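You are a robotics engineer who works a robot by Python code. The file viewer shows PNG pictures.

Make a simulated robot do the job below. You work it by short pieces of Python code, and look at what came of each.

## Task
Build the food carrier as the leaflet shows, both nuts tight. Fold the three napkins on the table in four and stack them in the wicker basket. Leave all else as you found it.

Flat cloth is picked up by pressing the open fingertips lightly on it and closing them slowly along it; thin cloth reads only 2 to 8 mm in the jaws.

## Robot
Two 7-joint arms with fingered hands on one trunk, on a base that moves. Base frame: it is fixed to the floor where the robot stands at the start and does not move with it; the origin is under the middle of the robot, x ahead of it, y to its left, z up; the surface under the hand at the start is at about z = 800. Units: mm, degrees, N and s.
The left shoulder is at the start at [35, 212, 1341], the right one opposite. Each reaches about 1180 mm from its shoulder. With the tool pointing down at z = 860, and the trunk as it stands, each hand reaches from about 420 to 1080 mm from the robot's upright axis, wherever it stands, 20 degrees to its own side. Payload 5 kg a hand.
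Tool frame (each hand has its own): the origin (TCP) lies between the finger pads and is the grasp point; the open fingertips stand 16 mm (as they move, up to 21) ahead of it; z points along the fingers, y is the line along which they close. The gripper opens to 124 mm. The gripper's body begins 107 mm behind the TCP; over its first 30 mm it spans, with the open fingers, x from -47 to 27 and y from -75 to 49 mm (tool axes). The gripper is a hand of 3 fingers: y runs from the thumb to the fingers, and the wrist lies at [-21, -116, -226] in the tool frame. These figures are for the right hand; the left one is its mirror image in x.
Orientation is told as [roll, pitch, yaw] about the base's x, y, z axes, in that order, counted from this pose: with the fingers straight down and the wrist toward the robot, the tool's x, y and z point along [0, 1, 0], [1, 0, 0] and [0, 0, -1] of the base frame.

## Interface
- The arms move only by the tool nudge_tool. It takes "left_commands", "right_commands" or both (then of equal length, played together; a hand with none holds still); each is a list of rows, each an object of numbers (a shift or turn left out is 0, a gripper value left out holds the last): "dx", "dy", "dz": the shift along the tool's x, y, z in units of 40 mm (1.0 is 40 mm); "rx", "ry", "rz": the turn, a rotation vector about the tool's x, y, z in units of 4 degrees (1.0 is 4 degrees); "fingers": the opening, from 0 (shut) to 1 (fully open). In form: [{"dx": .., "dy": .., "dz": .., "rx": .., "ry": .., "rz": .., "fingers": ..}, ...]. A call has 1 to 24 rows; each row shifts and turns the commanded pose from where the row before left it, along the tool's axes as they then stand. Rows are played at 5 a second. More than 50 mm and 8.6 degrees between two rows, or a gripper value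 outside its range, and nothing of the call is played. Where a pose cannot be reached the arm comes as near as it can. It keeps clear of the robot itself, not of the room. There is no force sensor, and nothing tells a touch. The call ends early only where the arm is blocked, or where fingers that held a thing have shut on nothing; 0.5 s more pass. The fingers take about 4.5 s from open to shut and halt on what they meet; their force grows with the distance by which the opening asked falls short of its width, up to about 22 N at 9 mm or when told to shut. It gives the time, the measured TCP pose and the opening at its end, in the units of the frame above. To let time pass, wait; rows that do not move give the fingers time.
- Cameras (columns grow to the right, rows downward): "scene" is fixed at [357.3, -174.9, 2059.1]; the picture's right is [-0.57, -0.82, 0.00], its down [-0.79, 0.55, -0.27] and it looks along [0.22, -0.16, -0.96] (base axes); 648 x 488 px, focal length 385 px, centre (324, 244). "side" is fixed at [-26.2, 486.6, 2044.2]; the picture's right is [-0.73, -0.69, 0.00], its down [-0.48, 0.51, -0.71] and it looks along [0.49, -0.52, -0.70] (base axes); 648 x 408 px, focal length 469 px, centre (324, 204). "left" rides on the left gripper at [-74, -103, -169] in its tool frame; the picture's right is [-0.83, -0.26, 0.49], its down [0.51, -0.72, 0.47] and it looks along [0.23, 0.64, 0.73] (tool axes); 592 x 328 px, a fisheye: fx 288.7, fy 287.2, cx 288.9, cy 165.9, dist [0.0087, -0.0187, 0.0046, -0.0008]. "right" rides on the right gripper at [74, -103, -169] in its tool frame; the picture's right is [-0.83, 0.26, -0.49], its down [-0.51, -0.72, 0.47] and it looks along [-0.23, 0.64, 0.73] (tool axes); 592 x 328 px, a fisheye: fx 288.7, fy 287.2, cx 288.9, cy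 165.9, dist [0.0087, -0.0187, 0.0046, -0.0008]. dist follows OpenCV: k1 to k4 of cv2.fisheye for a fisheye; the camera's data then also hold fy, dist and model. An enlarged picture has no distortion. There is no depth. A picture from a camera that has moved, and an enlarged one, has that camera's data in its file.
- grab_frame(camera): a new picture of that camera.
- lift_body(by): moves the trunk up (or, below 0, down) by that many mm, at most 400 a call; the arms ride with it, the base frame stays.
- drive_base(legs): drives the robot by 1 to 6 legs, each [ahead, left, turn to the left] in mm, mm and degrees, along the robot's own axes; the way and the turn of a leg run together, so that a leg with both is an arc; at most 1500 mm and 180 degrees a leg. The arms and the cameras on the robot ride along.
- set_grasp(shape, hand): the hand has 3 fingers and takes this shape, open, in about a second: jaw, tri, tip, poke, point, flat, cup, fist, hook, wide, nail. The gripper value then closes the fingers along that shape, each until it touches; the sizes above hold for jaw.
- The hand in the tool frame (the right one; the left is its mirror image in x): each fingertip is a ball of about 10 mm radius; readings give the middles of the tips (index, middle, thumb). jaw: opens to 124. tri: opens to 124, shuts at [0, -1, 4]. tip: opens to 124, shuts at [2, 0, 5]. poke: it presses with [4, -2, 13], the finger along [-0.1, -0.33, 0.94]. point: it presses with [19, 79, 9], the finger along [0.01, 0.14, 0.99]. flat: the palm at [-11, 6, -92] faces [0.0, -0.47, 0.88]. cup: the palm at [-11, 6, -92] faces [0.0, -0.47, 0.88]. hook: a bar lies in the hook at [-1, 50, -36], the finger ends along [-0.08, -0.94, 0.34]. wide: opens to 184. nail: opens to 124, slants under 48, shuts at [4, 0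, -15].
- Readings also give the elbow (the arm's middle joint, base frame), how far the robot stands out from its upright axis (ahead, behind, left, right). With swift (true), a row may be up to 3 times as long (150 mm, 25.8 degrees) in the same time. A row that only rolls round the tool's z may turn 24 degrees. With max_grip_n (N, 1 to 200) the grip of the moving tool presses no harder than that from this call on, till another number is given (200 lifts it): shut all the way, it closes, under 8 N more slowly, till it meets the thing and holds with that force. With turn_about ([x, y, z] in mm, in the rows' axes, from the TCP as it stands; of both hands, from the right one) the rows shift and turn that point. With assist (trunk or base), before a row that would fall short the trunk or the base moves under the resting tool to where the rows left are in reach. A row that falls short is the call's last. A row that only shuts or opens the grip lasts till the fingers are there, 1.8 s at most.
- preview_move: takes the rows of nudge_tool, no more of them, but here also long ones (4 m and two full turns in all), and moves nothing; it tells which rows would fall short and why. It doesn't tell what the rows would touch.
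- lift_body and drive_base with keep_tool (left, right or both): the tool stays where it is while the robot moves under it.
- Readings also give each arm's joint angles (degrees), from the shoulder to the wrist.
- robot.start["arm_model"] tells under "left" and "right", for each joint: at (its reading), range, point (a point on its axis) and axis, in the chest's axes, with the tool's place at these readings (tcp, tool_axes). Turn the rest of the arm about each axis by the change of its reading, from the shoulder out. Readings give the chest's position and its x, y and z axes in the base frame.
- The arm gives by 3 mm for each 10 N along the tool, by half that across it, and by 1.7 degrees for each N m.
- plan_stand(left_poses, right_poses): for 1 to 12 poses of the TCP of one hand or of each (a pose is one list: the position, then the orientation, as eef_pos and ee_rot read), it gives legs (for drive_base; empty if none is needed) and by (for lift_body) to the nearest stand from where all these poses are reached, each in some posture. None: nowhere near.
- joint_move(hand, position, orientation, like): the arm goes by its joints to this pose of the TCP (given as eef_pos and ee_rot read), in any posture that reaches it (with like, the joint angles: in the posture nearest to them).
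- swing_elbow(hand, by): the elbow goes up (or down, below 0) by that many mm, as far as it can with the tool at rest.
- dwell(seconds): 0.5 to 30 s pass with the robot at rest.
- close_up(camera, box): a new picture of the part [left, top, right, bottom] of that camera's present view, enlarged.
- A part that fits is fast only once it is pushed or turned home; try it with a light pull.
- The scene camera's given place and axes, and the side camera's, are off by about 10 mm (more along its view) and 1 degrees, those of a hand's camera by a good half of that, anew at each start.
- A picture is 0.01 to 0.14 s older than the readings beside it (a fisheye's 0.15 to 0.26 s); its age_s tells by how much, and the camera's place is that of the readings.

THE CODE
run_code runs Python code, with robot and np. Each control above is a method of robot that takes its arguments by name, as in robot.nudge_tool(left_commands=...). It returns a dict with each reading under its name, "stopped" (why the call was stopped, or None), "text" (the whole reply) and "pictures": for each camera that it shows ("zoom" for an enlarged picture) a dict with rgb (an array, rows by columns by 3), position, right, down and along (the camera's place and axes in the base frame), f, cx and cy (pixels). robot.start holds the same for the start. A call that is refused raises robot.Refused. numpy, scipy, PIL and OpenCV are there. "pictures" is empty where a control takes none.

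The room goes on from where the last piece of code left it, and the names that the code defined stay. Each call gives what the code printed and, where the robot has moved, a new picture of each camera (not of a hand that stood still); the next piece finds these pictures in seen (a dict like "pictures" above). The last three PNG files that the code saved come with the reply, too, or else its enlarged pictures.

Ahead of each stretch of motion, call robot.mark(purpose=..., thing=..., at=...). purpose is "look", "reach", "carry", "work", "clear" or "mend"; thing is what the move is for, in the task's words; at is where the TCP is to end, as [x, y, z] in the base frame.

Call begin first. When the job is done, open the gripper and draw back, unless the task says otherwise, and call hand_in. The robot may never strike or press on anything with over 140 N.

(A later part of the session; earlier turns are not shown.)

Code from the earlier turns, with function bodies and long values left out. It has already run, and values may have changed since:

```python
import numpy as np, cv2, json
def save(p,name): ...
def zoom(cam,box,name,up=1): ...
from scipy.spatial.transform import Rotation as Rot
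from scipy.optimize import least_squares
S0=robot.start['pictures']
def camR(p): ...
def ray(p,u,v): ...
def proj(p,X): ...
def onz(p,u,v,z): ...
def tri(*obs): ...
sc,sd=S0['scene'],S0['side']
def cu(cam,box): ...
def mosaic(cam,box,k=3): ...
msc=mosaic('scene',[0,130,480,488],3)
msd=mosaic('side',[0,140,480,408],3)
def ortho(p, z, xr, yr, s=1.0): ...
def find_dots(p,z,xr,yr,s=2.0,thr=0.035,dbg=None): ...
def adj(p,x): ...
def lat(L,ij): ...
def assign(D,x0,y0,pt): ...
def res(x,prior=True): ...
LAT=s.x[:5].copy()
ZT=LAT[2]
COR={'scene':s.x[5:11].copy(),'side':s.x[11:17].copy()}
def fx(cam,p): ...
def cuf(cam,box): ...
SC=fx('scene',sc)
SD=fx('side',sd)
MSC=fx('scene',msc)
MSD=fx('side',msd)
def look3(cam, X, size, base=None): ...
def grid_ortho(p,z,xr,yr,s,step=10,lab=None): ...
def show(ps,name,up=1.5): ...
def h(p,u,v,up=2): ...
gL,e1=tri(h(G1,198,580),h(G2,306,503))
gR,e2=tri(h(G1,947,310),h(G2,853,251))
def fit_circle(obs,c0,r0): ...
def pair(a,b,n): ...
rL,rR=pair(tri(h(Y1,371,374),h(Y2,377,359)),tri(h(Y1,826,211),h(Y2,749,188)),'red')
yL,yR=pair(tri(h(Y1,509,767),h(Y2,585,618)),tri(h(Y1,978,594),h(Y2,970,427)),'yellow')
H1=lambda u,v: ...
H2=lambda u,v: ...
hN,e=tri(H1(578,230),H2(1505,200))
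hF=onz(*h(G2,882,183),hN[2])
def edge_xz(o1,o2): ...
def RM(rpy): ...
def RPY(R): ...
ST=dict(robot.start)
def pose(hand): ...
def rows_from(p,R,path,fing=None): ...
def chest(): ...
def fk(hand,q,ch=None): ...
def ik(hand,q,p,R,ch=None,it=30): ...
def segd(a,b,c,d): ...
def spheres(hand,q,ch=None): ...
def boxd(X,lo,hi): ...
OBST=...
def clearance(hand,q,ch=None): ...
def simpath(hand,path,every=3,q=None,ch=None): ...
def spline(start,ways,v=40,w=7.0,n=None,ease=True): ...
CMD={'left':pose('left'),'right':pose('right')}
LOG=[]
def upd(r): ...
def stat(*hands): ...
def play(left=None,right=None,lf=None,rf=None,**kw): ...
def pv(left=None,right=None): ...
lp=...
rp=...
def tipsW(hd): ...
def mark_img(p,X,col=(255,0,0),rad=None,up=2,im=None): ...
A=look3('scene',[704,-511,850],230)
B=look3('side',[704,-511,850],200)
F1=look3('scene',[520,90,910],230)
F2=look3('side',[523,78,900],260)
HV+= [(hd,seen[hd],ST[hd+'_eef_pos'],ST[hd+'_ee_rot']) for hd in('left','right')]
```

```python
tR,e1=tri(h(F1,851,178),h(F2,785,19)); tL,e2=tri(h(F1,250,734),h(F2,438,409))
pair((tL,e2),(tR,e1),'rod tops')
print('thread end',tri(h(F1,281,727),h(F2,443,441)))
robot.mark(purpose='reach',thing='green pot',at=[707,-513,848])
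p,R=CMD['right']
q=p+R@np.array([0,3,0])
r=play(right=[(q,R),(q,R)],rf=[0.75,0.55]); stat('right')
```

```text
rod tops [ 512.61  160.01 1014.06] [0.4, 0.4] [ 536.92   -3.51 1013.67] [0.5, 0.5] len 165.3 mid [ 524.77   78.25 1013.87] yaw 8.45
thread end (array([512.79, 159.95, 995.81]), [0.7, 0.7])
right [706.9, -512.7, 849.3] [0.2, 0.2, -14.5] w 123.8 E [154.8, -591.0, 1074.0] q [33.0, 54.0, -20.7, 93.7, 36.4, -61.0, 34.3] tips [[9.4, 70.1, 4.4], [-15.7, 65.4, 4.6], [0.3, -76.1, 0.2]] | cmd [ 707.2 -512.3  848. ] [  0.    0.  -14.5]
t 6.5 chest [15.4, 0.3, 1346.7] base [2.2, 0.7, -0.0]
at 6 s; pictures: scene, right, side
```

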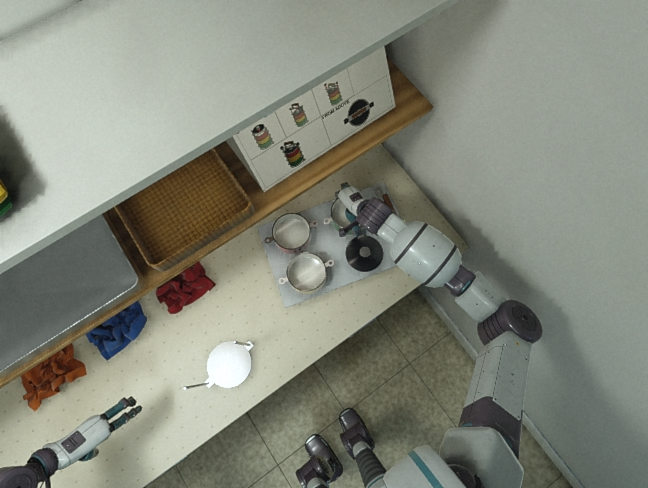

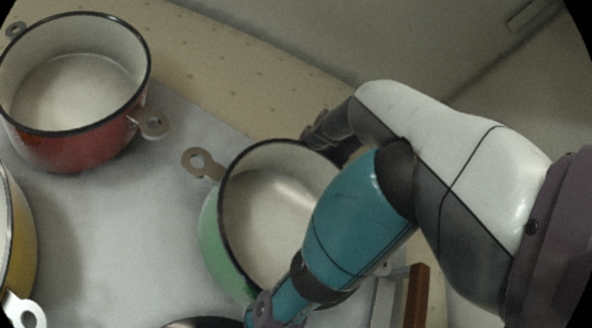

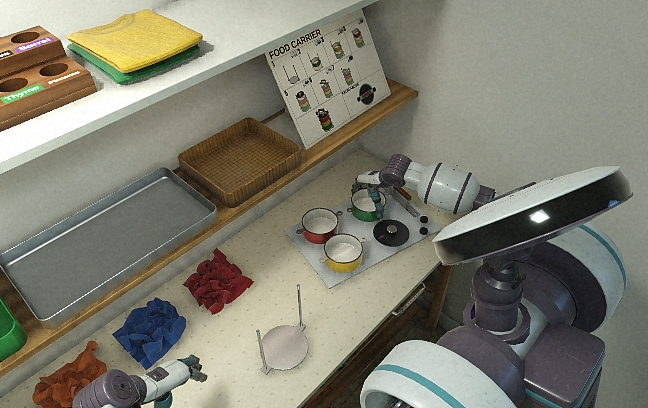

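```python
A=look3('scene',[704,-511,850],230); B=look3('side',[704,-511,850],200)
show([mark_img(A,np.vstack([gL,gR]),rad=5,up=1.5),mark_img(B,np.vstack([gL,gR]),rad=5,up=1.5)],'a.png',1)
C=cu('right',[150,90,420,328]); show([C],'b.png',1.6)
```

```text
at 6 s; pictures: a.png, b.png
```

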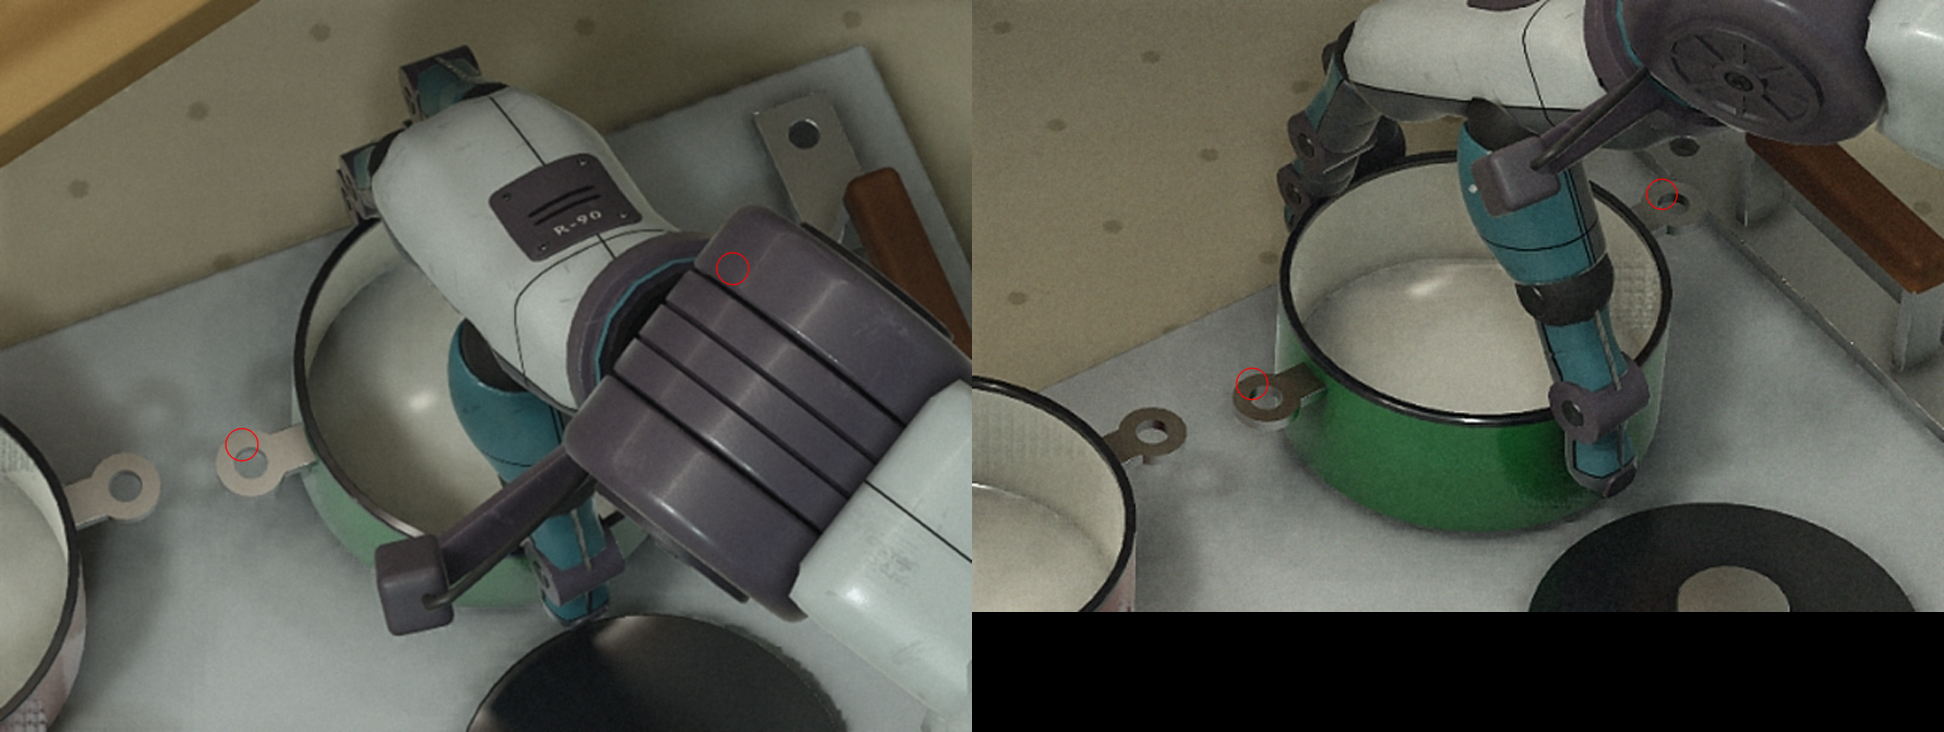

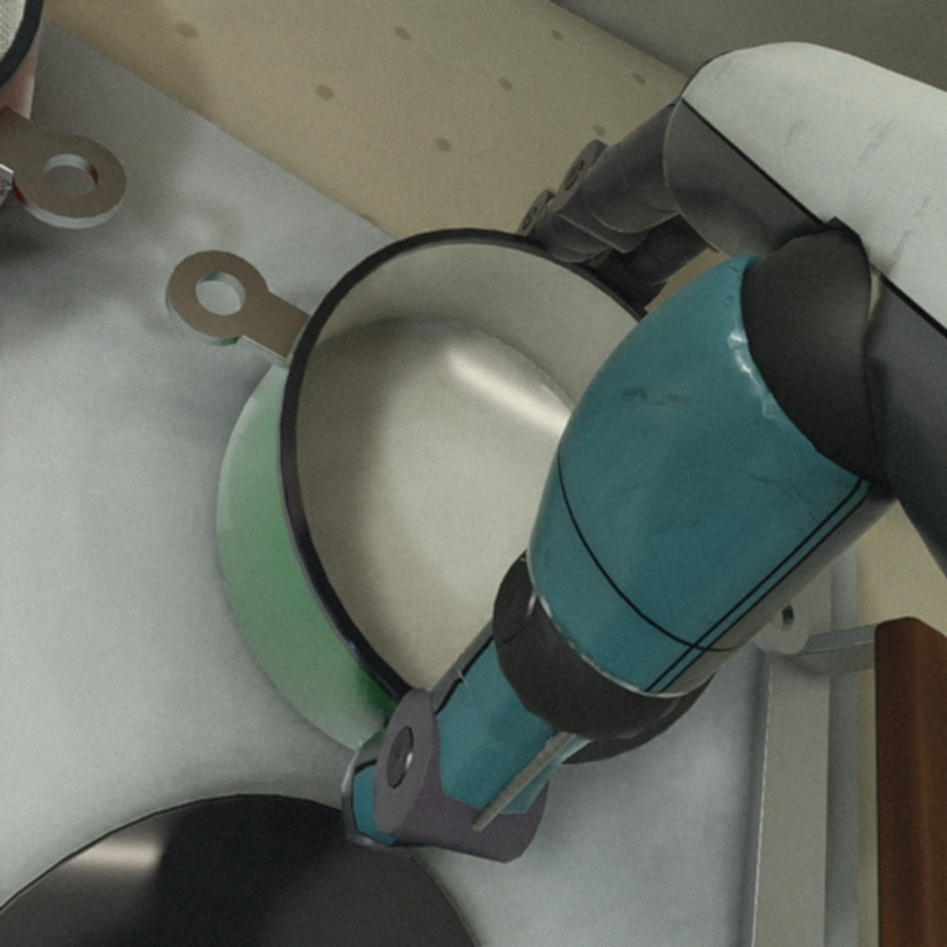

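```python
e=tri(h(A,250,463,1.5),h(B,1266-972,398,1.5)); print('left ear',e)
eR=onz(*h(B,1673-972,204,1.5),858.6); print(eR)
p,R=pose('right')
print('tool: L',R.T@(e[0]-p),'R',R.T@(eR-p),'mid',R.T@((eR+e[0])/2-p))
X=onz(*h(C,220,293,1.6),858.3); print('handcam',X,R.T@(X-p))
def hand_dots(pic,zooms=(),reg=None):
    out=[]
    pos=np.array(pic['position'])
    for P in (pic,)+tuple(zooms):
        D=find_dots(P,ZT,(max(380,pos[0]-450),min(965,pos[0]+450)),(max(-770,pos[1]-450),pos[1]+450))
        if len(D): out.append((P,proj(P,D),D))
    return out
def lat_idx(D):
    a=np.radians(LAT[3]); d=D[:,:2]-LAT[:2]
    u=d[:,0]*np.cos(a)+d[:,1]*np.sin(a); v=-d[:,0]*np.sin(a)+d[:,1]*np.cos(a)
    i=np.round(u/LAT[4]); j=np.round(v/LAT[4]-0.5*(i%2)); return np.c_[i,j].astype(int)
def pnp(pic,zooms=(),extra=(),x0=None):
    ob=hand_dots(pic,zooms); x0=np.zeros(6) if x0 is None else x0
    W=[]
    for P,uv,D in ob:
        q=adj(P,x0); D2=np.array([onz(q,*a,ZT) for a in uv]); W.append(lat(LAT,lat_idx(D2)))
    def f(x):
        r=[((proj(adj(P,x),w)-uv)/(0.3*max(1,P['f']/289*0.7))).ravel() for (P,uv,D),w in zip(ob,W)]
        r+=[(proj(adj(P,x),X)[0]-[u,v])/1.0 for (P,u,v),X in extra]
        return np.concatenate(r+[x[:3]/6,x[3:]/1.0])
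    s=least_squares(f,x0,loss='soft_l1')
    return s.x,np.sqrt(np.diag(np.linalg.inv(s.jac.T@s.jac))),sum(len(w) for w in W),np.median(np.abs(s.fun))
for hd,pic,pp,rr in HV:
    x,sg,n,m=pnp(pic); Rt=RM(rr); print(hd,x,sg,n,round(m,2),'tool',Rt.T@x[:3],Rt.T@x[3:])
x,sg,n,m=pnp(seen['right'],(C,),[(h(C,220,293,1.6),e[0]),(h(C,68,174,1.6),rR)]); print(x,sg,n,m,'tool',R.T@x[:3],R.T@x[3:])
```

```text
left ear (array([ 718.16, -430.47,  856.9 ]), [0.4, 0.4])
[ 677.78 -589.86  858.6 ]
tool: L [82.46 -9.71 -7.28] R [-81.96  -8.91  -9.56] mid [ 0.25 -9.31 -8.42]
handcam [ 727.16 -433.33  858.3 ] [81.94 -0.29 -8.71]
left [-1.24  0.7  -1.64  0.21  0.25  0.01] [1.2  0.61 0.85 0.09 0.21 0.04] 28 0.57 tool [ 0.72 -1.24  1.64] [ 0.25  0.21 -0.01]
right [-2.57 -0.26  0.46 -0.35  1.22  0.49] [1.48 0.87 1.04 0.08 0.19 0.07] 23 0.5 tool [-0.26 -2.56 -0.48] [ 1.21 -0.35 -0.49]
left [-0.16 -8.56 -5.75 -0.01  0.12 -0.21] [0.7  0.58 0.64 0.11 0.12 0.04] 34 0.43 tool [-2.4   8.24  5.72] [ 0.02 -0.12  0.21]
right [-5.99  2.69  4.35 -0.35  1.59  0.4 ] [1.52 1.48 1.92 0.16 0.4  0.18] 9 0.39 tool [ 1.12 -6.47 -4.35] [ 1.46 -0.74 -0.4 ]
[-5.85  3.13  2.57 -0.52  1.49  0.5 ] [0.53 0.92 1.03 0.14 0.16 0.12] 12 0.5198585126689932 tool [ 1.58 -6.45 -2.54] [ 1.32 -0.87 -0.5 ]
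at 6 s; pictures: none, as the robot has not moved
```

```python
VIEWS=[]
def addview(hd,pic,zooms=(),extra=(),pp=None,rr=None):
    x,sg,n,m=pnp(pic,zooms,extra)
    pp=ST[hd+'_eef_pos'] if pp is None else pp; rr=ST[hd+'_ee_rot'] if rr is None else rr
    q=adj(pic,x)
    VIEWS.append(dict(hd=hd,told=np.array(pic['position']),Rtold=camR(pic),pos=q['position'],R=camR(q),sg=sg,tcp=np.array(pp),Rt=RM(rr),n=n))
    return x,sg,n
for hd,pic,pp,rr in HV: addview(hd,pic,pp=pp,rr=rr)
addview('right',seen['right'],(C,),[(h(C,220,293,1.6),e[0]),(h(C,68,174,1.6),rR)])
CEN=np.array([600,-100,ZT])
def sim_fit():
    # similarity from my lattice frame to the true base frame
    def f(x):
        s=1+x[0]/100; t=x[1:4]; Rz=Rot.from_rotvec([0,0,np.radians(x[4])]).as_matrix(); r=[]
        T=lambda X:CEN+s*Rz@(X-CEN)+t
        for cam,P in(('scene',SC),('side',SD)):
            r+=[(T(P['position'])-S0[cam]['position'])/[7,7,10],np.degrees(Rot.from_matrix(Rz@camR(P)@camR(S0[cam]).T).as_rotvec())/0.6]
        for v in VIEWS:
            m=x[5:11] if v['hd']=='left' else x[11:17]
            r+=[(T(v['pos'])-v['told']-v['Rt']@m[:3])/np.hypot(2.2,v['sg'][:3]),(np.degrees(Rot.from_matrix(Rz@v['R']@v['Rtold'].T).as_rotvec())-v['Rt']@m[3:])/0.25]
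        for m in(x[5:11],x[11:17]): r+=[m[:3]/3.5,m[3:]/0.5]
        return np.concatenate(r)
    s=least_squares(f,np.zeros(17)); print('scale%,t,yaw',s.x[:5],'+-',np.sqrt(np.diag(np.linalg.inv(s.jac.T@s.jac)))[:5]); print('mountL',s.x[5:11],'mountR',s.x[11:17]); return s.x
xs=sim_fit()
```

```text
scale%,t,yaw [ 0.86  1.88  0.9  -3.24 -0.03] +- [0.35 1.92 1.92 2.93 0.18]
mountL [0.64 1.64 3.45 0.12 0.04 0.12] mountR [-0.83 -2.96 -1.18  1.23 -0.6  -0.4 ]
at 6 s; pictures: none, as the robot has not moved
```

```python
def rescale(sp,t):
    global LAT,ZT,SC,SD,MSC,MSD,CEN
    s=1+sp/100; c0=CEN.copy(); T=lambda X:c0+s*(np.array(X)-c0)+np.array(t)
    LAT[:3]=T(LAT[:3]); LAT[4]*=s; ZT=LAT[2]
    for cam in COR: COR[cam][:3]=T(S0[cam]['position']+COR[cam][:3])-S0[cam]['position']
    SC=fx('scene',sc); SD=fx('side',sd); MSC=fx('scene',msc); MSD=fx('side',msd)
    for v in VIEWS: v['pos']=T(v['pos'])
    CEN=np.array([600,-100,ZT]); return T
T=rescale(0.9,[1.9,0.9,-2.63])
gL,gR,rL,rR,yL,yR,tL,tR,hN,hF=[T(a) for a in(gL,gR,rL,rR,yL,yR,tL,tR,hN,hF)]
KNOB=T([563.7,-475.85,837.7]); NUTA=T([515.27,-604.46,825.8]); NUTB=T([484.2,-557.63,825.8])
print(LAT,'rods',tL,tR,'knob',KNOB,NUTA,NUTB,'bar',hN,hF); print(T([523,78,811]),T([704,-511,864.5]),T([450,-620,807.8]),T([725.4,-782.6,1177.6]),T([676,-123,1598]),T([742.9,-107,1226.7]))
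p,R=pose('right'); eL_=T(e[0]); eR_=T(eR)
print('tool: L',R.T@(eL_-p),'R',R.T@(eR_-p))
OBST['rodR']=([533,-7,800],[543,3,1014]); OBST['rodL']=([509,158,800],[519,168,1014])
FC=(tL+tR)/2; FY=np.degrees(np.arctan2(*(tL-tR)[[1,0]]))-90; print(FC,FY)
Rg=RM([0,0,FY-0.3]); tgt=FC+[0,0,14]-Rg@np.array([0,-5,-9])
print(tgt)
rp=spline(CMD['right'],[([700,-508,900],[0,0,-14.5]),([660,-440,975],[0,0,-12]),([560,-200,1065],[0,0,0]),([532,10,1082],[0,0,6]),([tgt[0],tgt[1],1068],Rg),(tgt,Rg)])
simpath('right',rp,2); print(len(rp)); pv(right=rp)
```

```text
[401.38 -79.02 800.    -0.09  49.82] rods [ 513.73  163.25 1013.33] [ 538.25   -1.75 1012.94] knob [ 565.27 -478.33  835.39] [ 516.41 -608.1   823.38] [ 485.06 -560.85  823.38] bar [ 560.38 -616.28  814.83] [ 721.1  -658.72  814.83]
[524.21  80.5  808.45] [ 706.84 -513.8   862.43] [ 450.55 -623.78  805.22] [ 728.43 -787.84 1178.34] [ 678.58 -122.31 1602.53] [ 746.09 -106.16 1227.89]
tool: L [81.18 -6.31 -5.15] R [-84.72  -5.5   -7.45]
[ 525.99   80.75 1013.14] 8.453415964849839
[ 530.94   81.46 1018.14]
0 [ 706. -512.  867.] err 0 q [ 33.  55. -20.  95.  37. -63.  35.] E [ 155. -596. 1081.] [(84, 'shelf', 'fore'), (120, 'wallR', 'upper')]
2 [ 686. -488.  936.] err 0 q [ 34.  59. -18. 104.  40. -69.  37.] E [ 149. -614. 1106.] [(66, 'shelf', 'hand'), (102, 'wallR', 'upper')]
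4 [ 656. -431.  981.] err 0 q [ 34.  60. -18. 114.  40. -76.  42.] E [ 148. -618. 1114.] [(44, 'shelf', 'hand'), (98, 'leaflet', 'hand')]
6 [ 624. -369. 1014.] err 0 q [ 36.  59. -19. 122.  41. -82.  45.] E [ 157. -615. 1113.] [(54, 'shelf', 'hand'), (101, 'wallR', 'upper')]
8 [ 593. -302. 1041.] err 0 q [ 40.  56. -22. 129.  40. -90.  47.] E [ 181. -600. 1100.] [(81, 'shelf', 'hand'), (116, 'wallR', 'upper')]
10 [ 568. -231. 1060.] err 0 q [ 45.  50. -27. 135.  38. -98.  50.] E [ 221. -568. 1080.] [(106, 'shelf', 'hand'), (123, 'basket', 'hand')]
12 [ 551. -156. 1071.] err 0 q [  51.   42.  -34.  137.   35. -105.   53.] E [ 273. -516. 1058.] [(121, 'shelf', 'hand'), (138, 'basket', 'hand')]
14 [ 539.  -79. 1078.] err 0 q [  56.   33.  -41.  137.   30. -112.   55.] E [ 324. -452. 1043.] [(134, 'shelf', 'hand'), (150, 'basket', 'hand')]
16 [ 532.   -2. 1082.] err 1 q [  60.   25.  -49.  134.   27. -115.   59.] E [ 368. -387. 1044.] [(140, 'shelf', 'hand'), (141, 'rodR', 'hand')]
18 [ 531.   75. 1073.] err 0 q [  64.   18.  -56.  129.   25. -115.   62.] E [ 397. -328. 1050.] [(141, 'shelf', 'hand'), (143, 'rodR', 'hand')]
20 [ 531.   81. 1018.] err 0 q [  60.   19.  -60.  128.   20. -109.   63.] E [ 374. -341. 1028.] [(96, 'rodR', 'hand'), (106, 'rodL', 'hand')]
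21
every row is in reach
right fingertips at the last pose, as now bent (base frame): [[599.0, 100.0, 1014.0], [597.0, 75.0, 1013.0], [456.0, 71.0, 1018.0]]
at 6 s; pictures: scene, side
```

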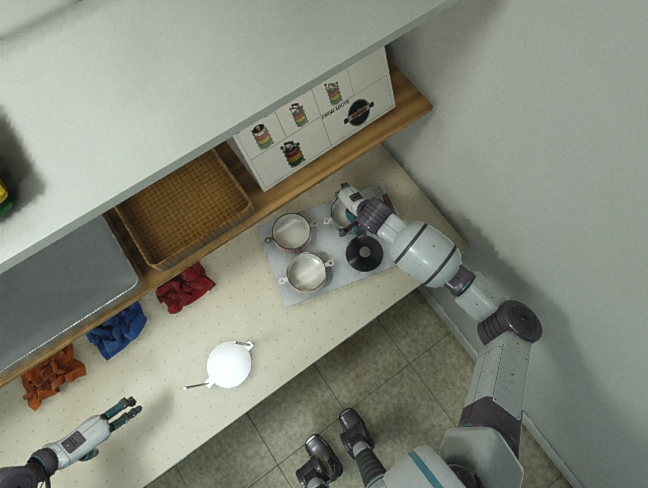

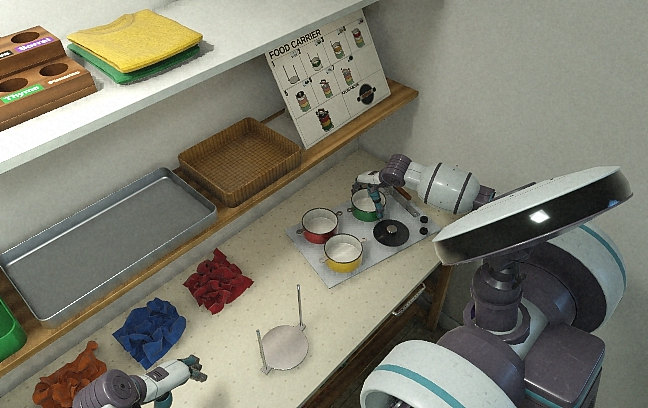

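```python
tgt=FC+[0,0,14]-Rg@np.array([-1,-6,-7])
robot.mark(purpose='carry',thing='green pot onto the rods of the frame',at=[float(tgt[0]),float(tgt[1]),852])
rp=spline(CMD['right'],[([702,-509,900],[0,0,-14.5]),([660,-440,975],[0,0,-12]),([565,-200,1066],[0,0,0]),([536,20,1076],[0,0,6]),([tgt[0],tgt[1],1062],Rg),(tgt,Rg)])
r=play(right=rp); stat('right')
A=look3('scene',FC,230); B=look3('side',FC,200)
show([A],'a.png',2); show([B],'b.png',2)
```

```text
right [532.1, 82.4, 1020.7] [0.1, 0.0, 8.3] w 116.6 E [431.0, -382.9, 1131.0] q [76.3, 25.1, -75.2, 127.5, 31.7, -101.8, 78.0] tips [[9.0, 74.7, 1.3], [-15.9, 68.2, 4.7], [1.0, -73.4, 1.2]] | cmd [ 531.8   82.6 1020.1] [0.  0.  8.2]
t 11.2 chest [15.9, -0.3, 1346.2] base [2.2, 0.6, -0.0]
at 11 s; pictures: scene, right, side, a.png, b.png
```

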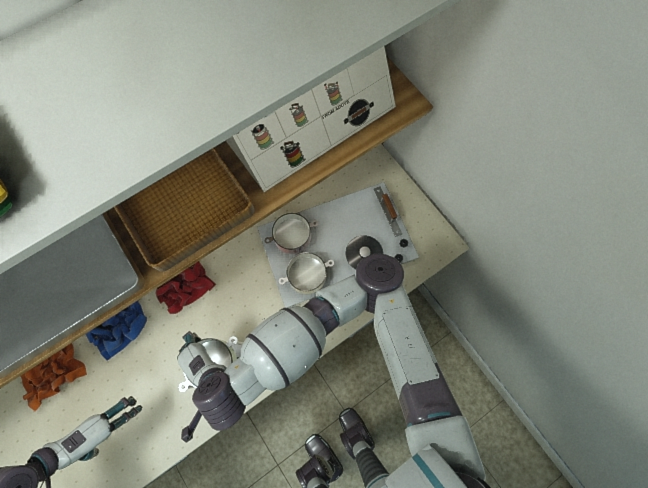

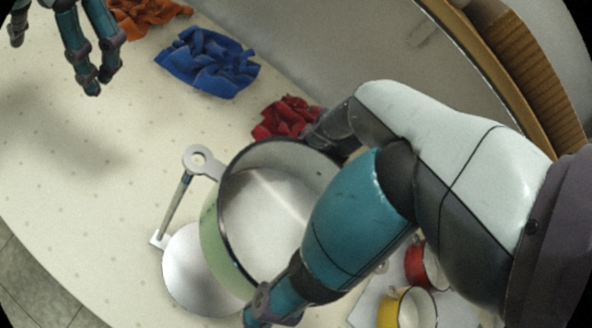

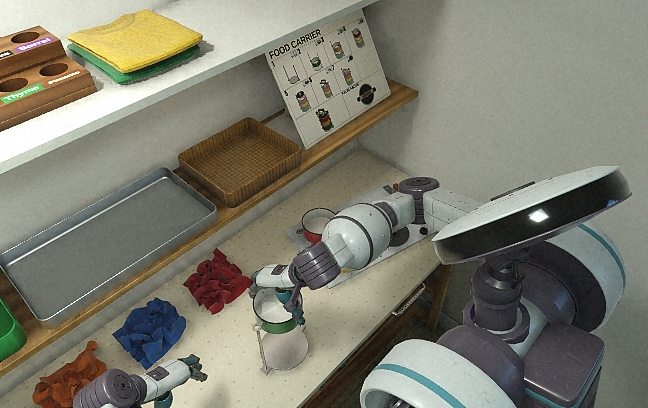

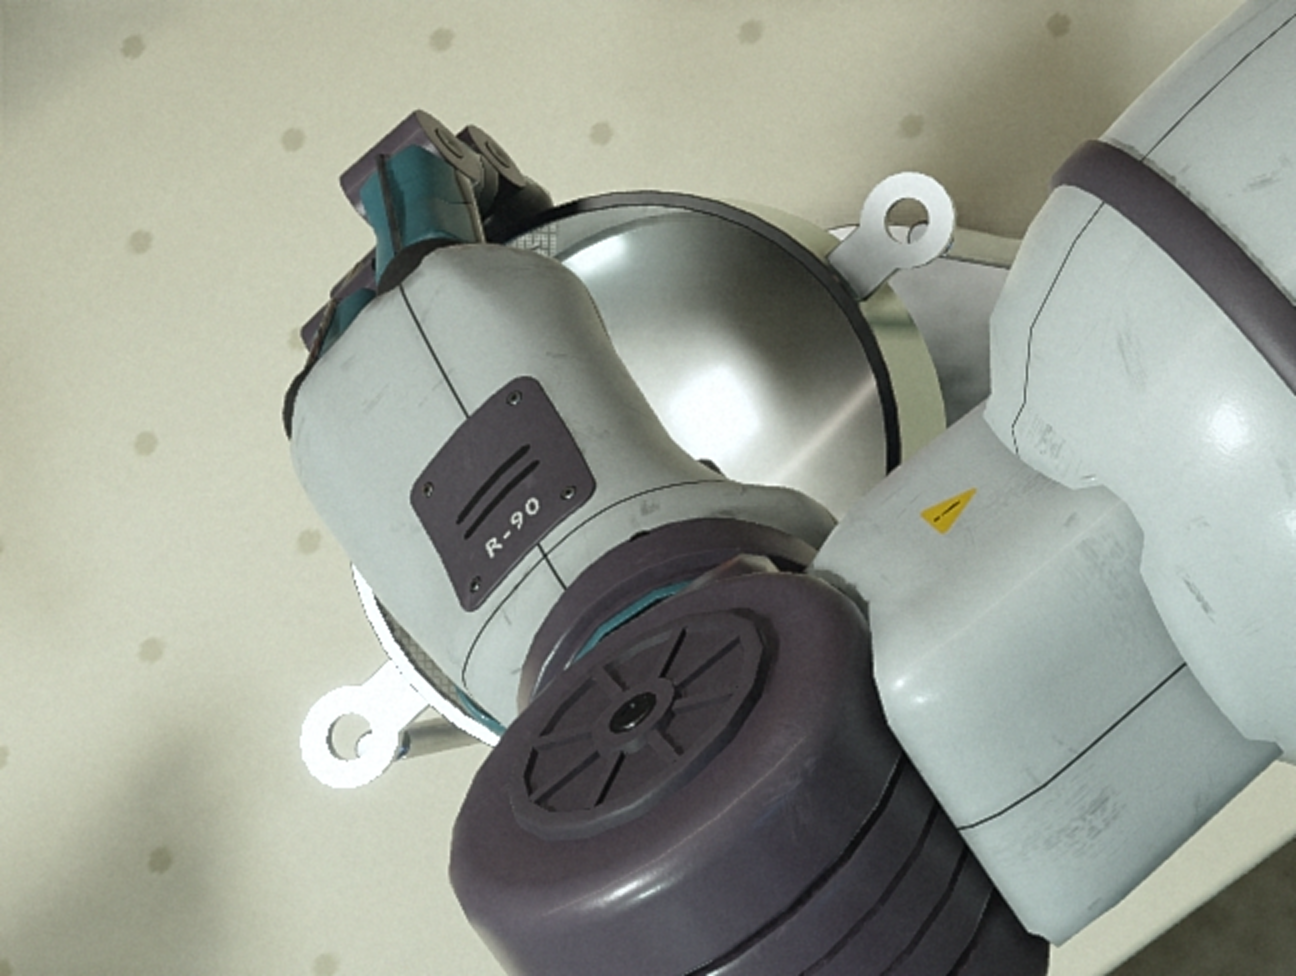

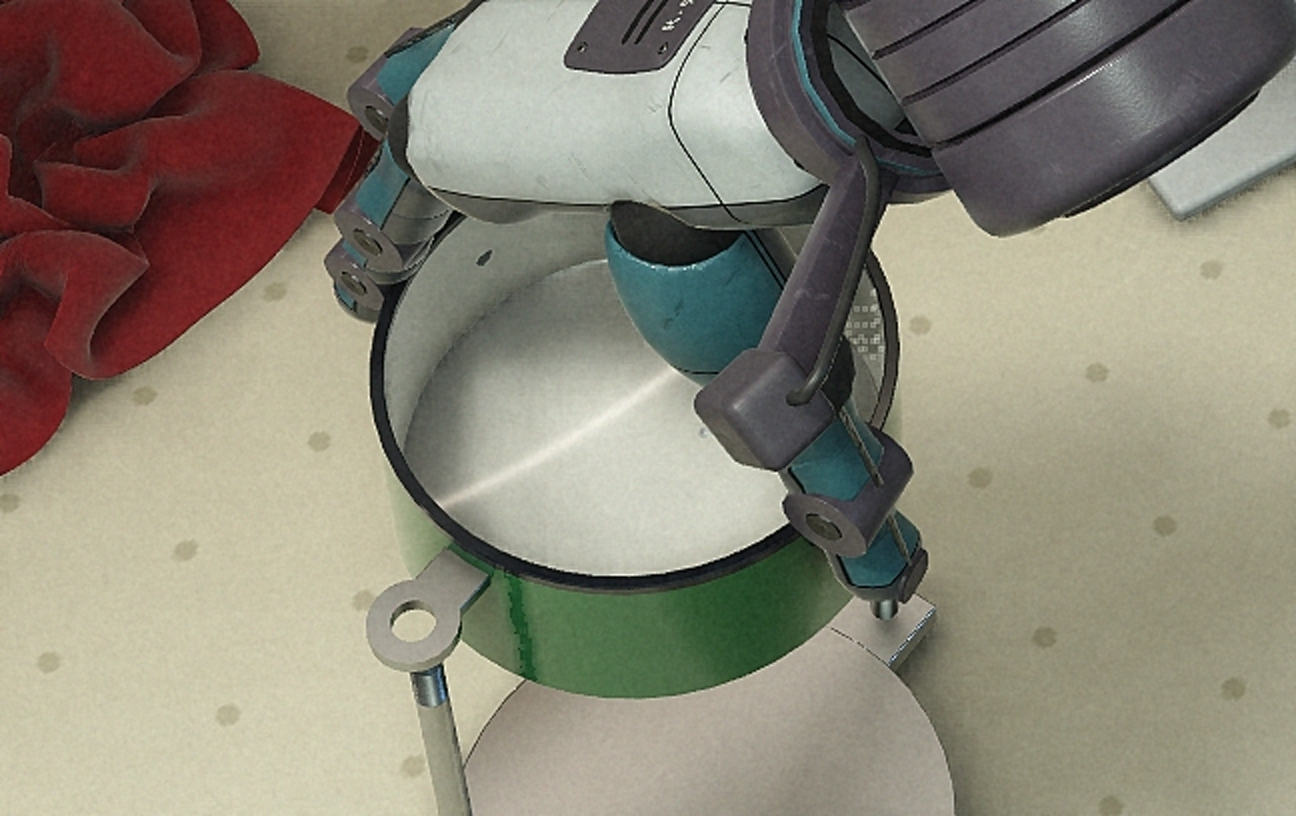

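```python
EL=166.5
def pot_fit(earL,earR,rim,x0):
    # x: centre at ear height, yaw, tilt about cross axis (a), tilt about ear axis (b)
    def frame(x): return Rot.from_euler('xyz',[x[4],x[5],x[3]],degrees=True).as_matrix()
    def f(x):
        Rm=frame(x); r=[]
        for obs,sg in((earL,1),(earR,-1)):
            X=x[:3]+Rm@[0,sg*EL/2,0]
            for p,u,v in obs:
                o,d=ray(p,u,v); w=X-o; r+=list((w-d*(w@d))/0.15)
        for p,u,v in rim:
            o,d=ray(p,u,v); o=Rm.T@(o-x[:3]); d=Rm.T@d
            X=o+d*(x[6]-o[2])/d[2]; r.append((np.hypot(X[0],X[1])-x[7])/0.4)
        r+=[x[4]/2,x[5]/2,(x[6]-6)/1,(x[7]-60.7)/1]
        return r
    s=least_squares(f,np.r_[x0,0,0,6,61]); x=s.x; Rm=frame(x)
    print('fit',x,'res',np.abs(s.fun).max().round(1),'sg',np.sqrt(np.diag(np.linalg.inv(s.jac.T@s.jac)))[:6])
    L=x[:3]+Rm@[0,EL/2,0]; Rr=x[:3]-Rm@[0,EL/2,0]
    print('ear-rod L',L-tL,'R',Rr-tR); return x,L,Rr
print(tri(h(A,351,736),h(B,413,620)))
x,L,Rr=pot_fit([h(A,351,736),h(B,413,620)],[h(A,907,219)],[h(A,640,205),h(A,886,440),h(A,780,253),h(B,385,380),h(B,640,576),h(B,883,340),h(B,440,508)],[526,81,1027,8.4])
print(proj(A,np.vstack([tL,tR]))*2)
addview('right',seen['right'])
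```

```text
(array([ 517.32,  161.99, 1024.32]), [0.6, 0.6])
fit [ 529.75   79.75 1023.12    8.56    0.78   -0.32    6.32   60.23] res 3.6 sg [0.14 0.12 0.63 0.11 0.45 0.91]
ear-rod L [ 3.62 -1.19 10.92] R [ 3.9  -0.81  9.05]
[[367.69 747.64]
 [920.46 235.87]]
at 11 s; pictures: none, as the robot has not moved
```

```python
p,R=CMD['right']; R2=Rot.from_euler('z',-0.1,degrees=True).as_matrix()@R
q=p+[-3.7,1.0,0]
r=play(right=[(q+[0,0,-2],R2),(q+[0,0,-4],R2),(q+[0,0,-9],R2),(q+[0,0,-16],R2),(q+[0,0,-24],R2)]); stat('right')
A=look3('scene',FC,230); B=look3('side',FC,200)
show([A,B],'a.png',1.5)
```

```text
right [528.2, 83.5, 996.1] [0.0, 0.1, 8.3] w 117.0 E [423.0, -385.0, 1117.8] q [74.4, 25.4, -76.7, 127.1, 29.1, -100.5, 78.1] tips [[9.0, 74.7, 1.3], [-14.9, 67.7, 4.6], [1.0, -73.4, 1.2]] | cmd [528.1  83.6 996.1] [0.  0.  8.1]
t 12.6 chest [16.1, 0.2, 1346.1] base [2.2, 0.7, -0.0]
at 13 s; pictures: scene, right, side, a.png
```

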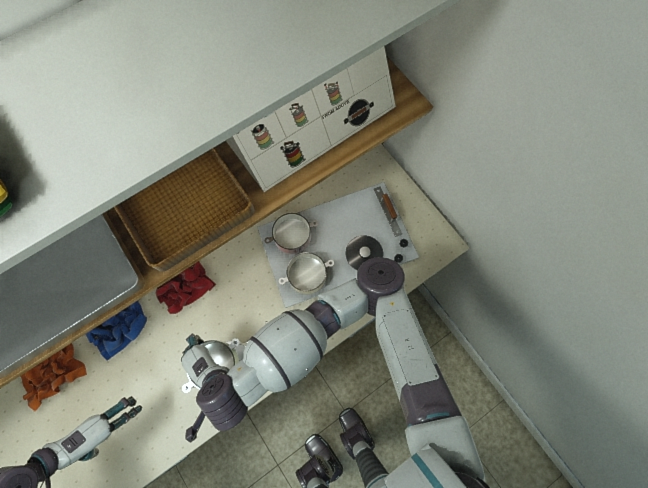

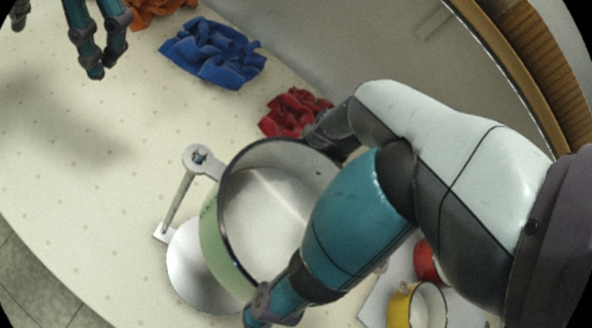

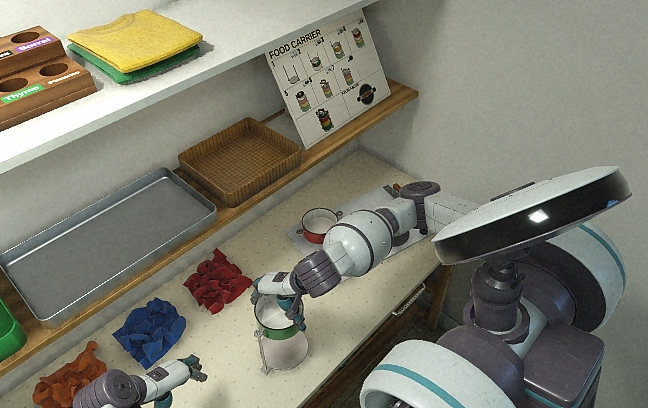

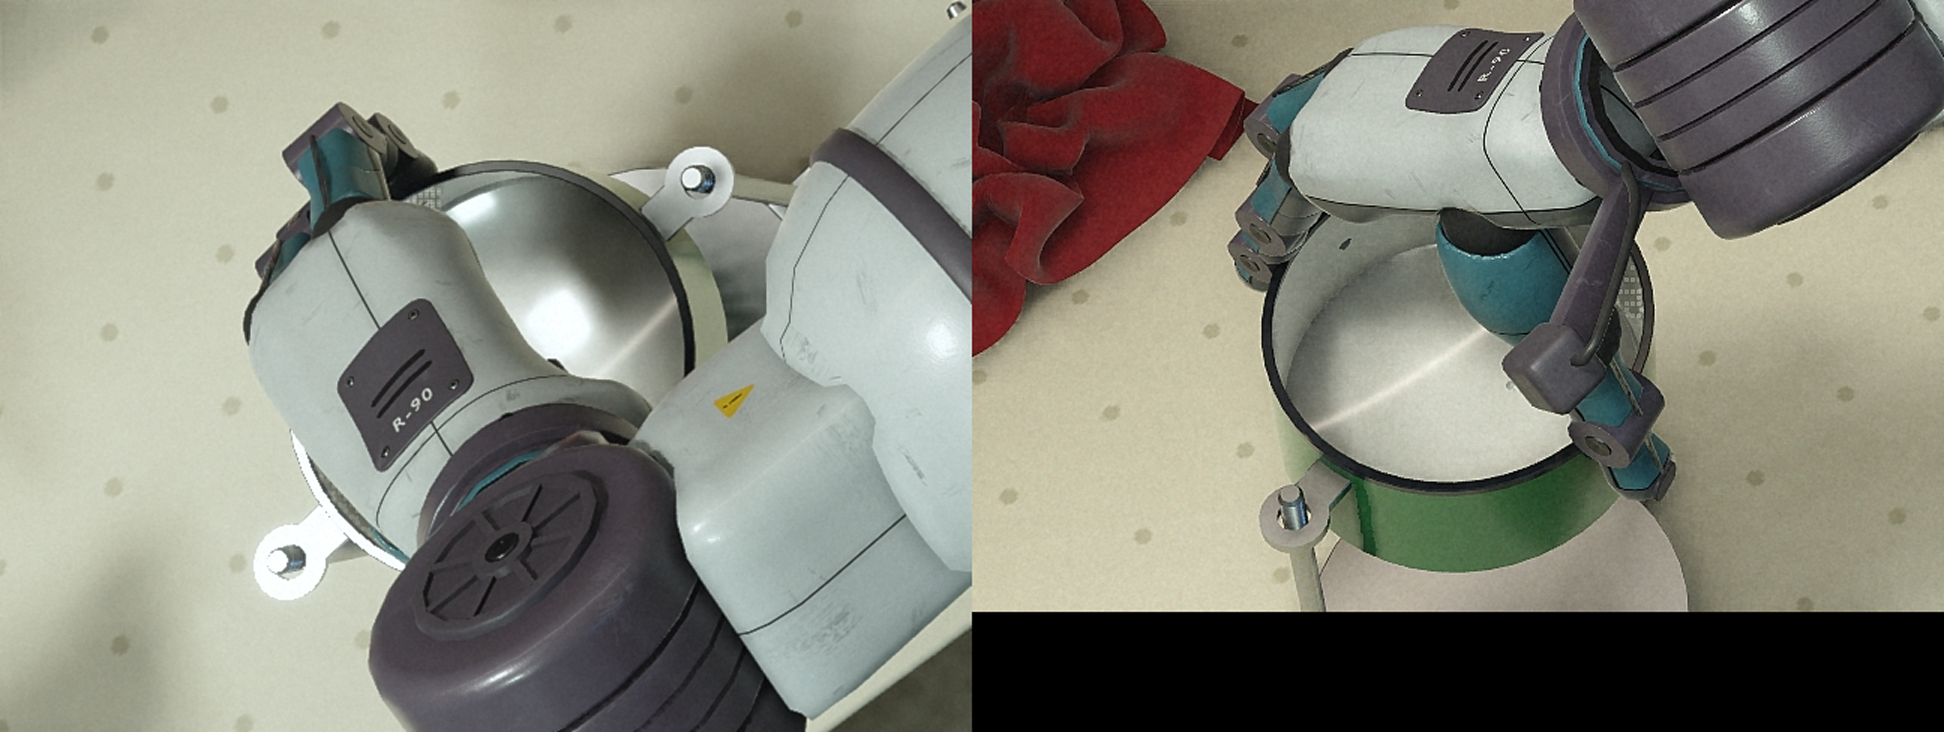

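```python
p,R=CMD['right']
rp=spline(CMD['right'],[(p+[-0.6,0,-128],R)],v=22)+[(p+[-0.7,0,-135],R),(p+[-0.7,0,-139.5],R)]
simpath('right',rp,2)
r=play(right=rp); stat('right')
A=look3('scene',[526,81,860],260); B=look3('side',[526,81,880],260)
show([A,B],'a.png',1.5)
```

```text
0 [528.  84. 985.] err 0 q [  74.   25.  -77.  127.   28. -100.   78.] E [ 420. -386. 1113.] [(71, 'rodR', 'hand'), (80, 'rodL', 'hand')]
2 [528.  84. 943.] err 0 q [ 71.  26. -80. 125.  24. -96.  79.] E [ 407. -391. 1096.] [(42, 'rodR', 'hand'), (54, 'rodL', 'hand')]
4 [528.  84. 900.] err 0 q [ 69.  27. -83. 122.  20. -93.  79.] E [ 394. -394. 1079.] [(29, 'rodR', 'hand'), (43, 'rodL', 'hand')]
6 [527.  84. 868.] err 0 q [ 67.  27. -84. 120.  18. -90.  80.] E [ 385. -395. 1068.] [(26, 'rodR', 'hand'), (43, 'rodL', 'hand')]
8 [527.  84. 857.] err 0 q [ 66.  27. -85. 119.  17. -89.  80.] E [ 382. -395. 1064.] [(26, 'rodR', 'hand'), (43, 'rodL', 'hand')]
right [528.0, 83.3, 856.4] [0.0, 0.1, 8.3] w 117.0 E [382.9, -395.9, 1066.0] q [66.7, 26.9, -85.2, 119.3, 17.2, -88.5, 80.0] tips [[9.0, 74.7, 1.3], [-14.9, 67.7, 4.6], [1.0, -73.4, 1.2]] | cmd [527.4  83.6 856.6] [0.  0.  8.1]
t 14.9 chest [16.1, 0.2, 1346.2] base [2.2, 0.7, -0.0]
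at 15 s; pictures: scene, right, side, a.png
```

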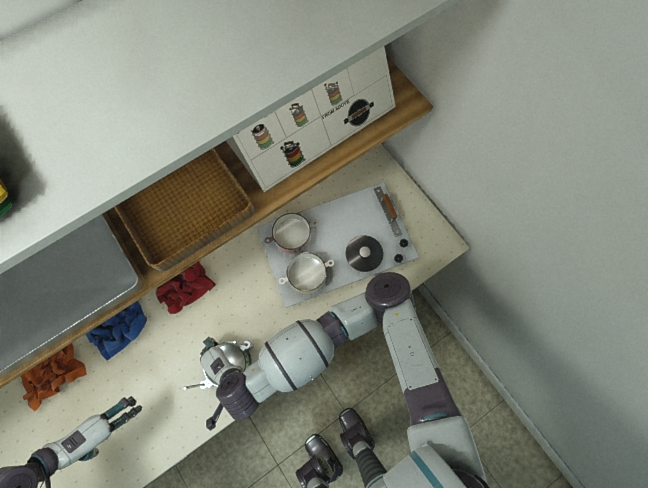

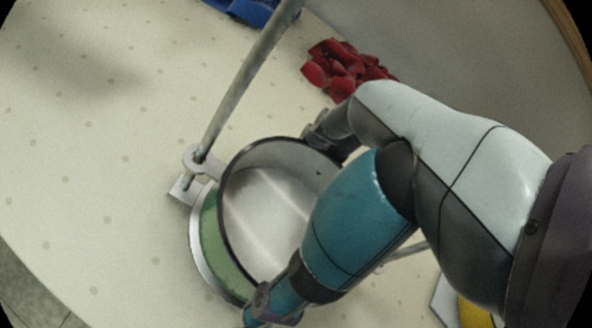

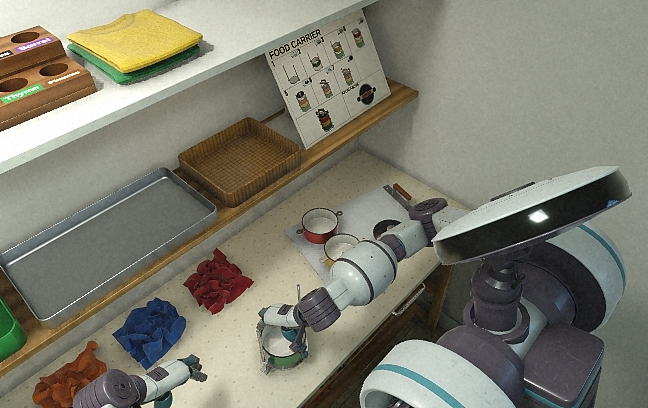

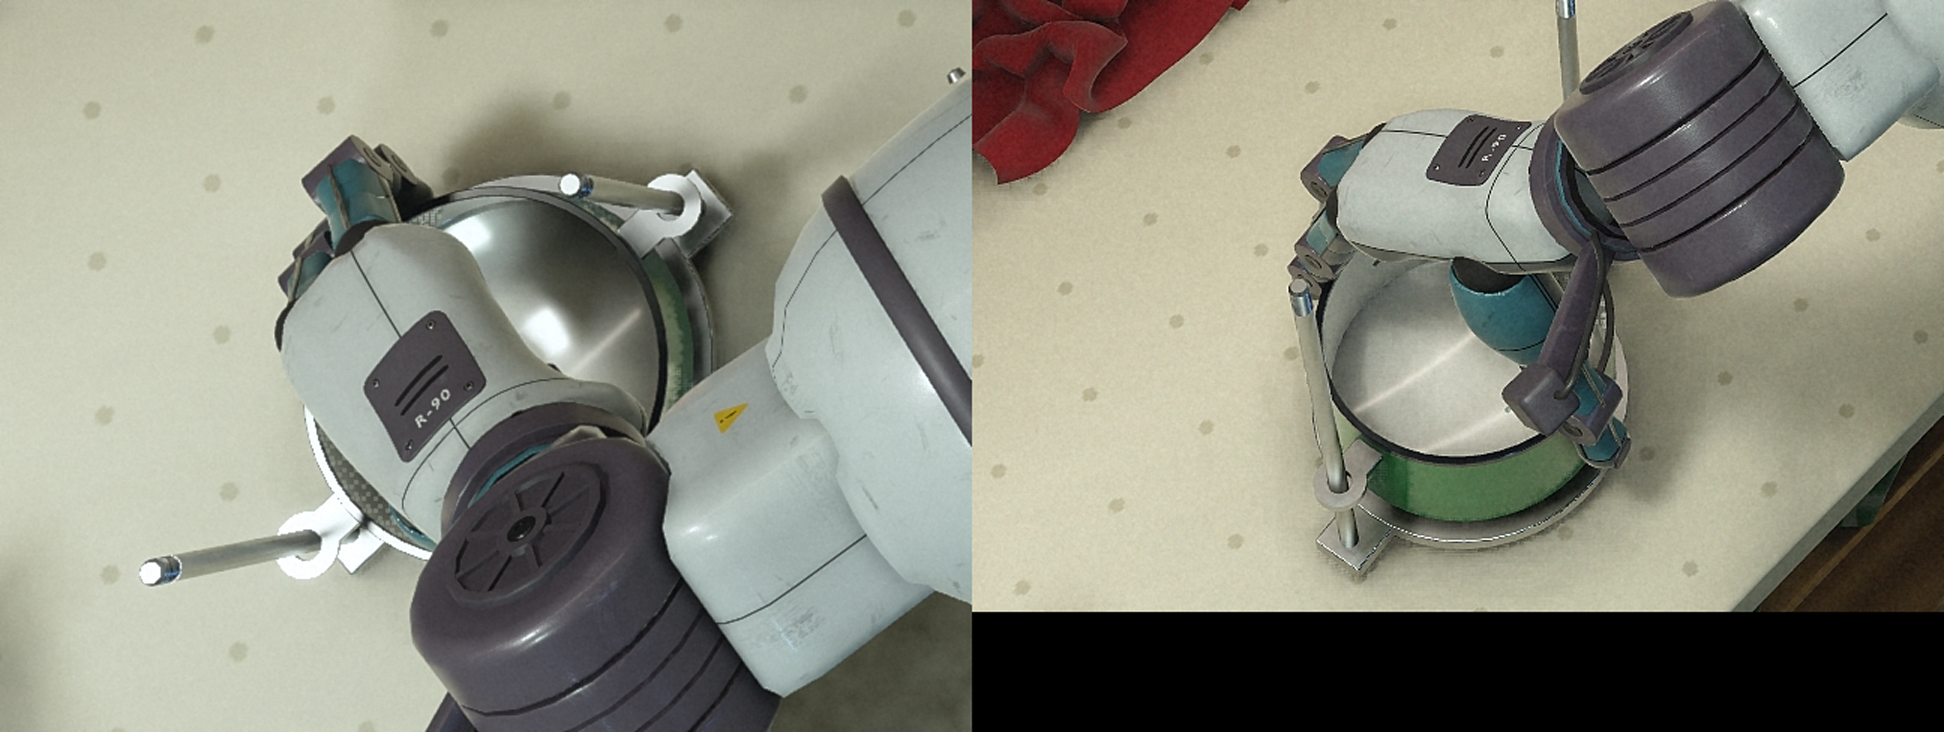

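```python
def hh(A,B,a,b,up=1.5): return tri(h(A,*a,up),h(B,b[0]-648*up,b[1],up))
print('ear',hh(A,B,(307,546),(1338,487)))
print('rodL',hh(A,B,(151,572),(1299,287)),tL,'rodR',onz(*h(A,571,186,1.5),tR[2]),tR)
print('tab',hh(A,B,(353,573),(1357,564)))
addview('right',seen['right']); xs=sim_fit()
for v in VIEWS: print(v['hd'],v['tcp'],v['Rt'].T@(v['pos']-v['told']),v['pos']-v['told'],v['sg'][:3])
```

```text
ear (array([511.21, 164.2 , 858.13]), [0.4, 0.4])
rodL (array([ 513.87,  163.22, 1012.23]), [0.3, 0.3]) [ 513.73  163.25 1013.33] rodR [ 537.26   -1.92 1012.94] [ 538.25   -1.75 1012.94]
tab (array([499.56, 168.66, 811.79]), [1.1, 1.1])
scale%,t,yaw [-0.06 -0.06  0.12 -0.93 -0.05] +- [0.25 1.84 1.83 2.71 0.14]
mountL [0.75 1.64 3.77 0.12 0.04 0.14] mountR [-0.71 -3.2  -1.65  1.29 -0.62 -0.41]
left [748.6 -29.1 974.2] [1.59 1.07 1.21] [ 1.06  1.59 -1.22] [1.2  0.61 0.85]
right [ 611.3 -581.4 1010.8] [-3.04 -1.52 -1.23] [-1.53 -3.04  1.22] [1.48 0.87 1.04]
left [545.3 390.  950.5] [-0.36  2.61  5.58] [ 0.35 -2.6  -5.59] [0.7  0.58 0.64]
right [ 704.3 -512.   848.3] [-0.23 -4.   -3.69] [-3.94  0.77  3.69] [1.52 1.48 1.92]
right [ 706.9 -512.7  849.3] [ 0.24 -3.96 -1.89] [-3.77  1.21  1.91] [0.53 0.92 1.03]
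right [ 532.1   82.4 1020.7] [-1.22 -2.08 -4.54] [-1.88 -1.52  4.53] [0.99 0.71 0.82]
right [528.   83.3 856.4] [-0.53 -4.95 -3.37] [-4.82 -1.24  3.38] [0.43 0.34 0.42]
at 15 s; pictures: none, as the robot has not moved
```

```python
robot.mark(purpose='clear',thing='green pot',at=[527,83,1020])
p,R=CMD['right']
r=play(right=[(p,R)],rf=[0.84])
YC=(yL+yR)/2; Ry=RM([0,0,-14.56+42]); gy=np.array([YC[0],YC[1],847.])+Ry@np.array([1,1,0])
robot.mark(purpose='reach',thing='yellow pot',at=[float(a) for a in gy])
rp=spline(CMD['right'],[(p+[0,0,110],R),(p+[4,-30,165],[0,0,10]),([580,-160,1005],[0,0,20]),(gy+[-3,8,80],Ry),(gy+[0,0,40],Ry)])
rp+=[(gy+[0,0,22],Ry),(gy+[0,0,8],Ry),(gy,Ry)]
simpath('right',rp,2)
f=[None]*len(rp); f[-8]=0.80
r=play(right=rp,rf=f); stat('right')
A=look3('scene',YC,260); B=look3('side',YC,230)
show([A,B],'a.png',1.5)
```

```text
0 [527.  84. 876.] err 0 q [ 68.  27. -84. 121.  18. -90.  80.] E [ 388. -395. 1072.] [(26, 'rodR', 'hand'), (43, 'rodL', 'hand')]
2 [527.  84. 953.] err 0 q [ 72.  26. -80. 125.  25. -97.  79.] E [ 411. -390. 1101.] [(48, 'rodR', 'hand'), (59, 'rodL', 'hand')]
4 [ 531.   55. 1021.] err 0 q [ 76.  29. -75. 130.  33. -99.  76.] E [ 419. -415. 1137.] [(88, 'rodR', 'hand'), (125, 'rodL', 'hand')]
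6 [ 546.  -20. 1019.] err 0 q [ 75.  41. -72. 132.  36. -90.  68.] E [ 373. -499. 1158.] [(81, 'rodR', 'hand'), (126, 'shelf', 'hand')]
8 [ 563.  -96. 1013.] err 0 q [ 74.  52. -70. 132.  41. -79.  59.] E [ 317. -566. 1184.] [(109, 'shelf', 'hand'), (110, 'rodR', 'hand')]
10 [ 583. -170. 1003.] err 0 q [ 73.  61. -69. 129.  46. -67.  49.] E [ 261. -615. 1212.] [(93, 'shelf', 'hand'), (101, 'wallR', 'upper')]
12 [ 603. -236.  969.] err 0 q [ 71.  67. -70. 123.  51. -56.  37.] E [ 220. -640. 1228.] [(76, 'wallR', 'upper'), (88, 'shelf', 'hand')]
14 [ 617. -276.  906.] err 0 q [ 67.  68. -72. 116.  53. -46.  28.] E [ 206. -644. 1221.] [(72, 'wallR', 'upper'), (122, 'shelf', 'hand')]
16 [ 618. -278.  869.] err 0 q [ 65.  67. -73. 114.  50. -43.  28.] E [ 208. -639. 1207.] [(77, 'wallR', 'upper'), (139, 'table', 'hand')]
18 [ 618. -278.  847.] err 0 q [ 63.  66. -74. 112.  49. -41.  29.] E [ 209. -635. 1198.] [(81, 'wallR', 'upper'), (117, 'table', 'hand')]
right [618.0, -277.8, 847.1] [0.1, -0.2, 27.3] w 147.6 E [209.0, -635.9, 1197.8] q [63.6, 66.2, -74.1, 111.9, 48.6, -41.0, 28.9] tips [[9.3, 82.4, -2.9], [-14.4, 83.0, -1.9], [-0.4, -83.8, -4.7]] | cmd [ 617.6 -277.9  847. ] [ 0.   0.  27.4]
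t 21.1 chest [16.0, 0.3, 1346.0] base [2.2, 0.7, -0.0]
at 21 s; pictures: scene, right, side, a.png
```

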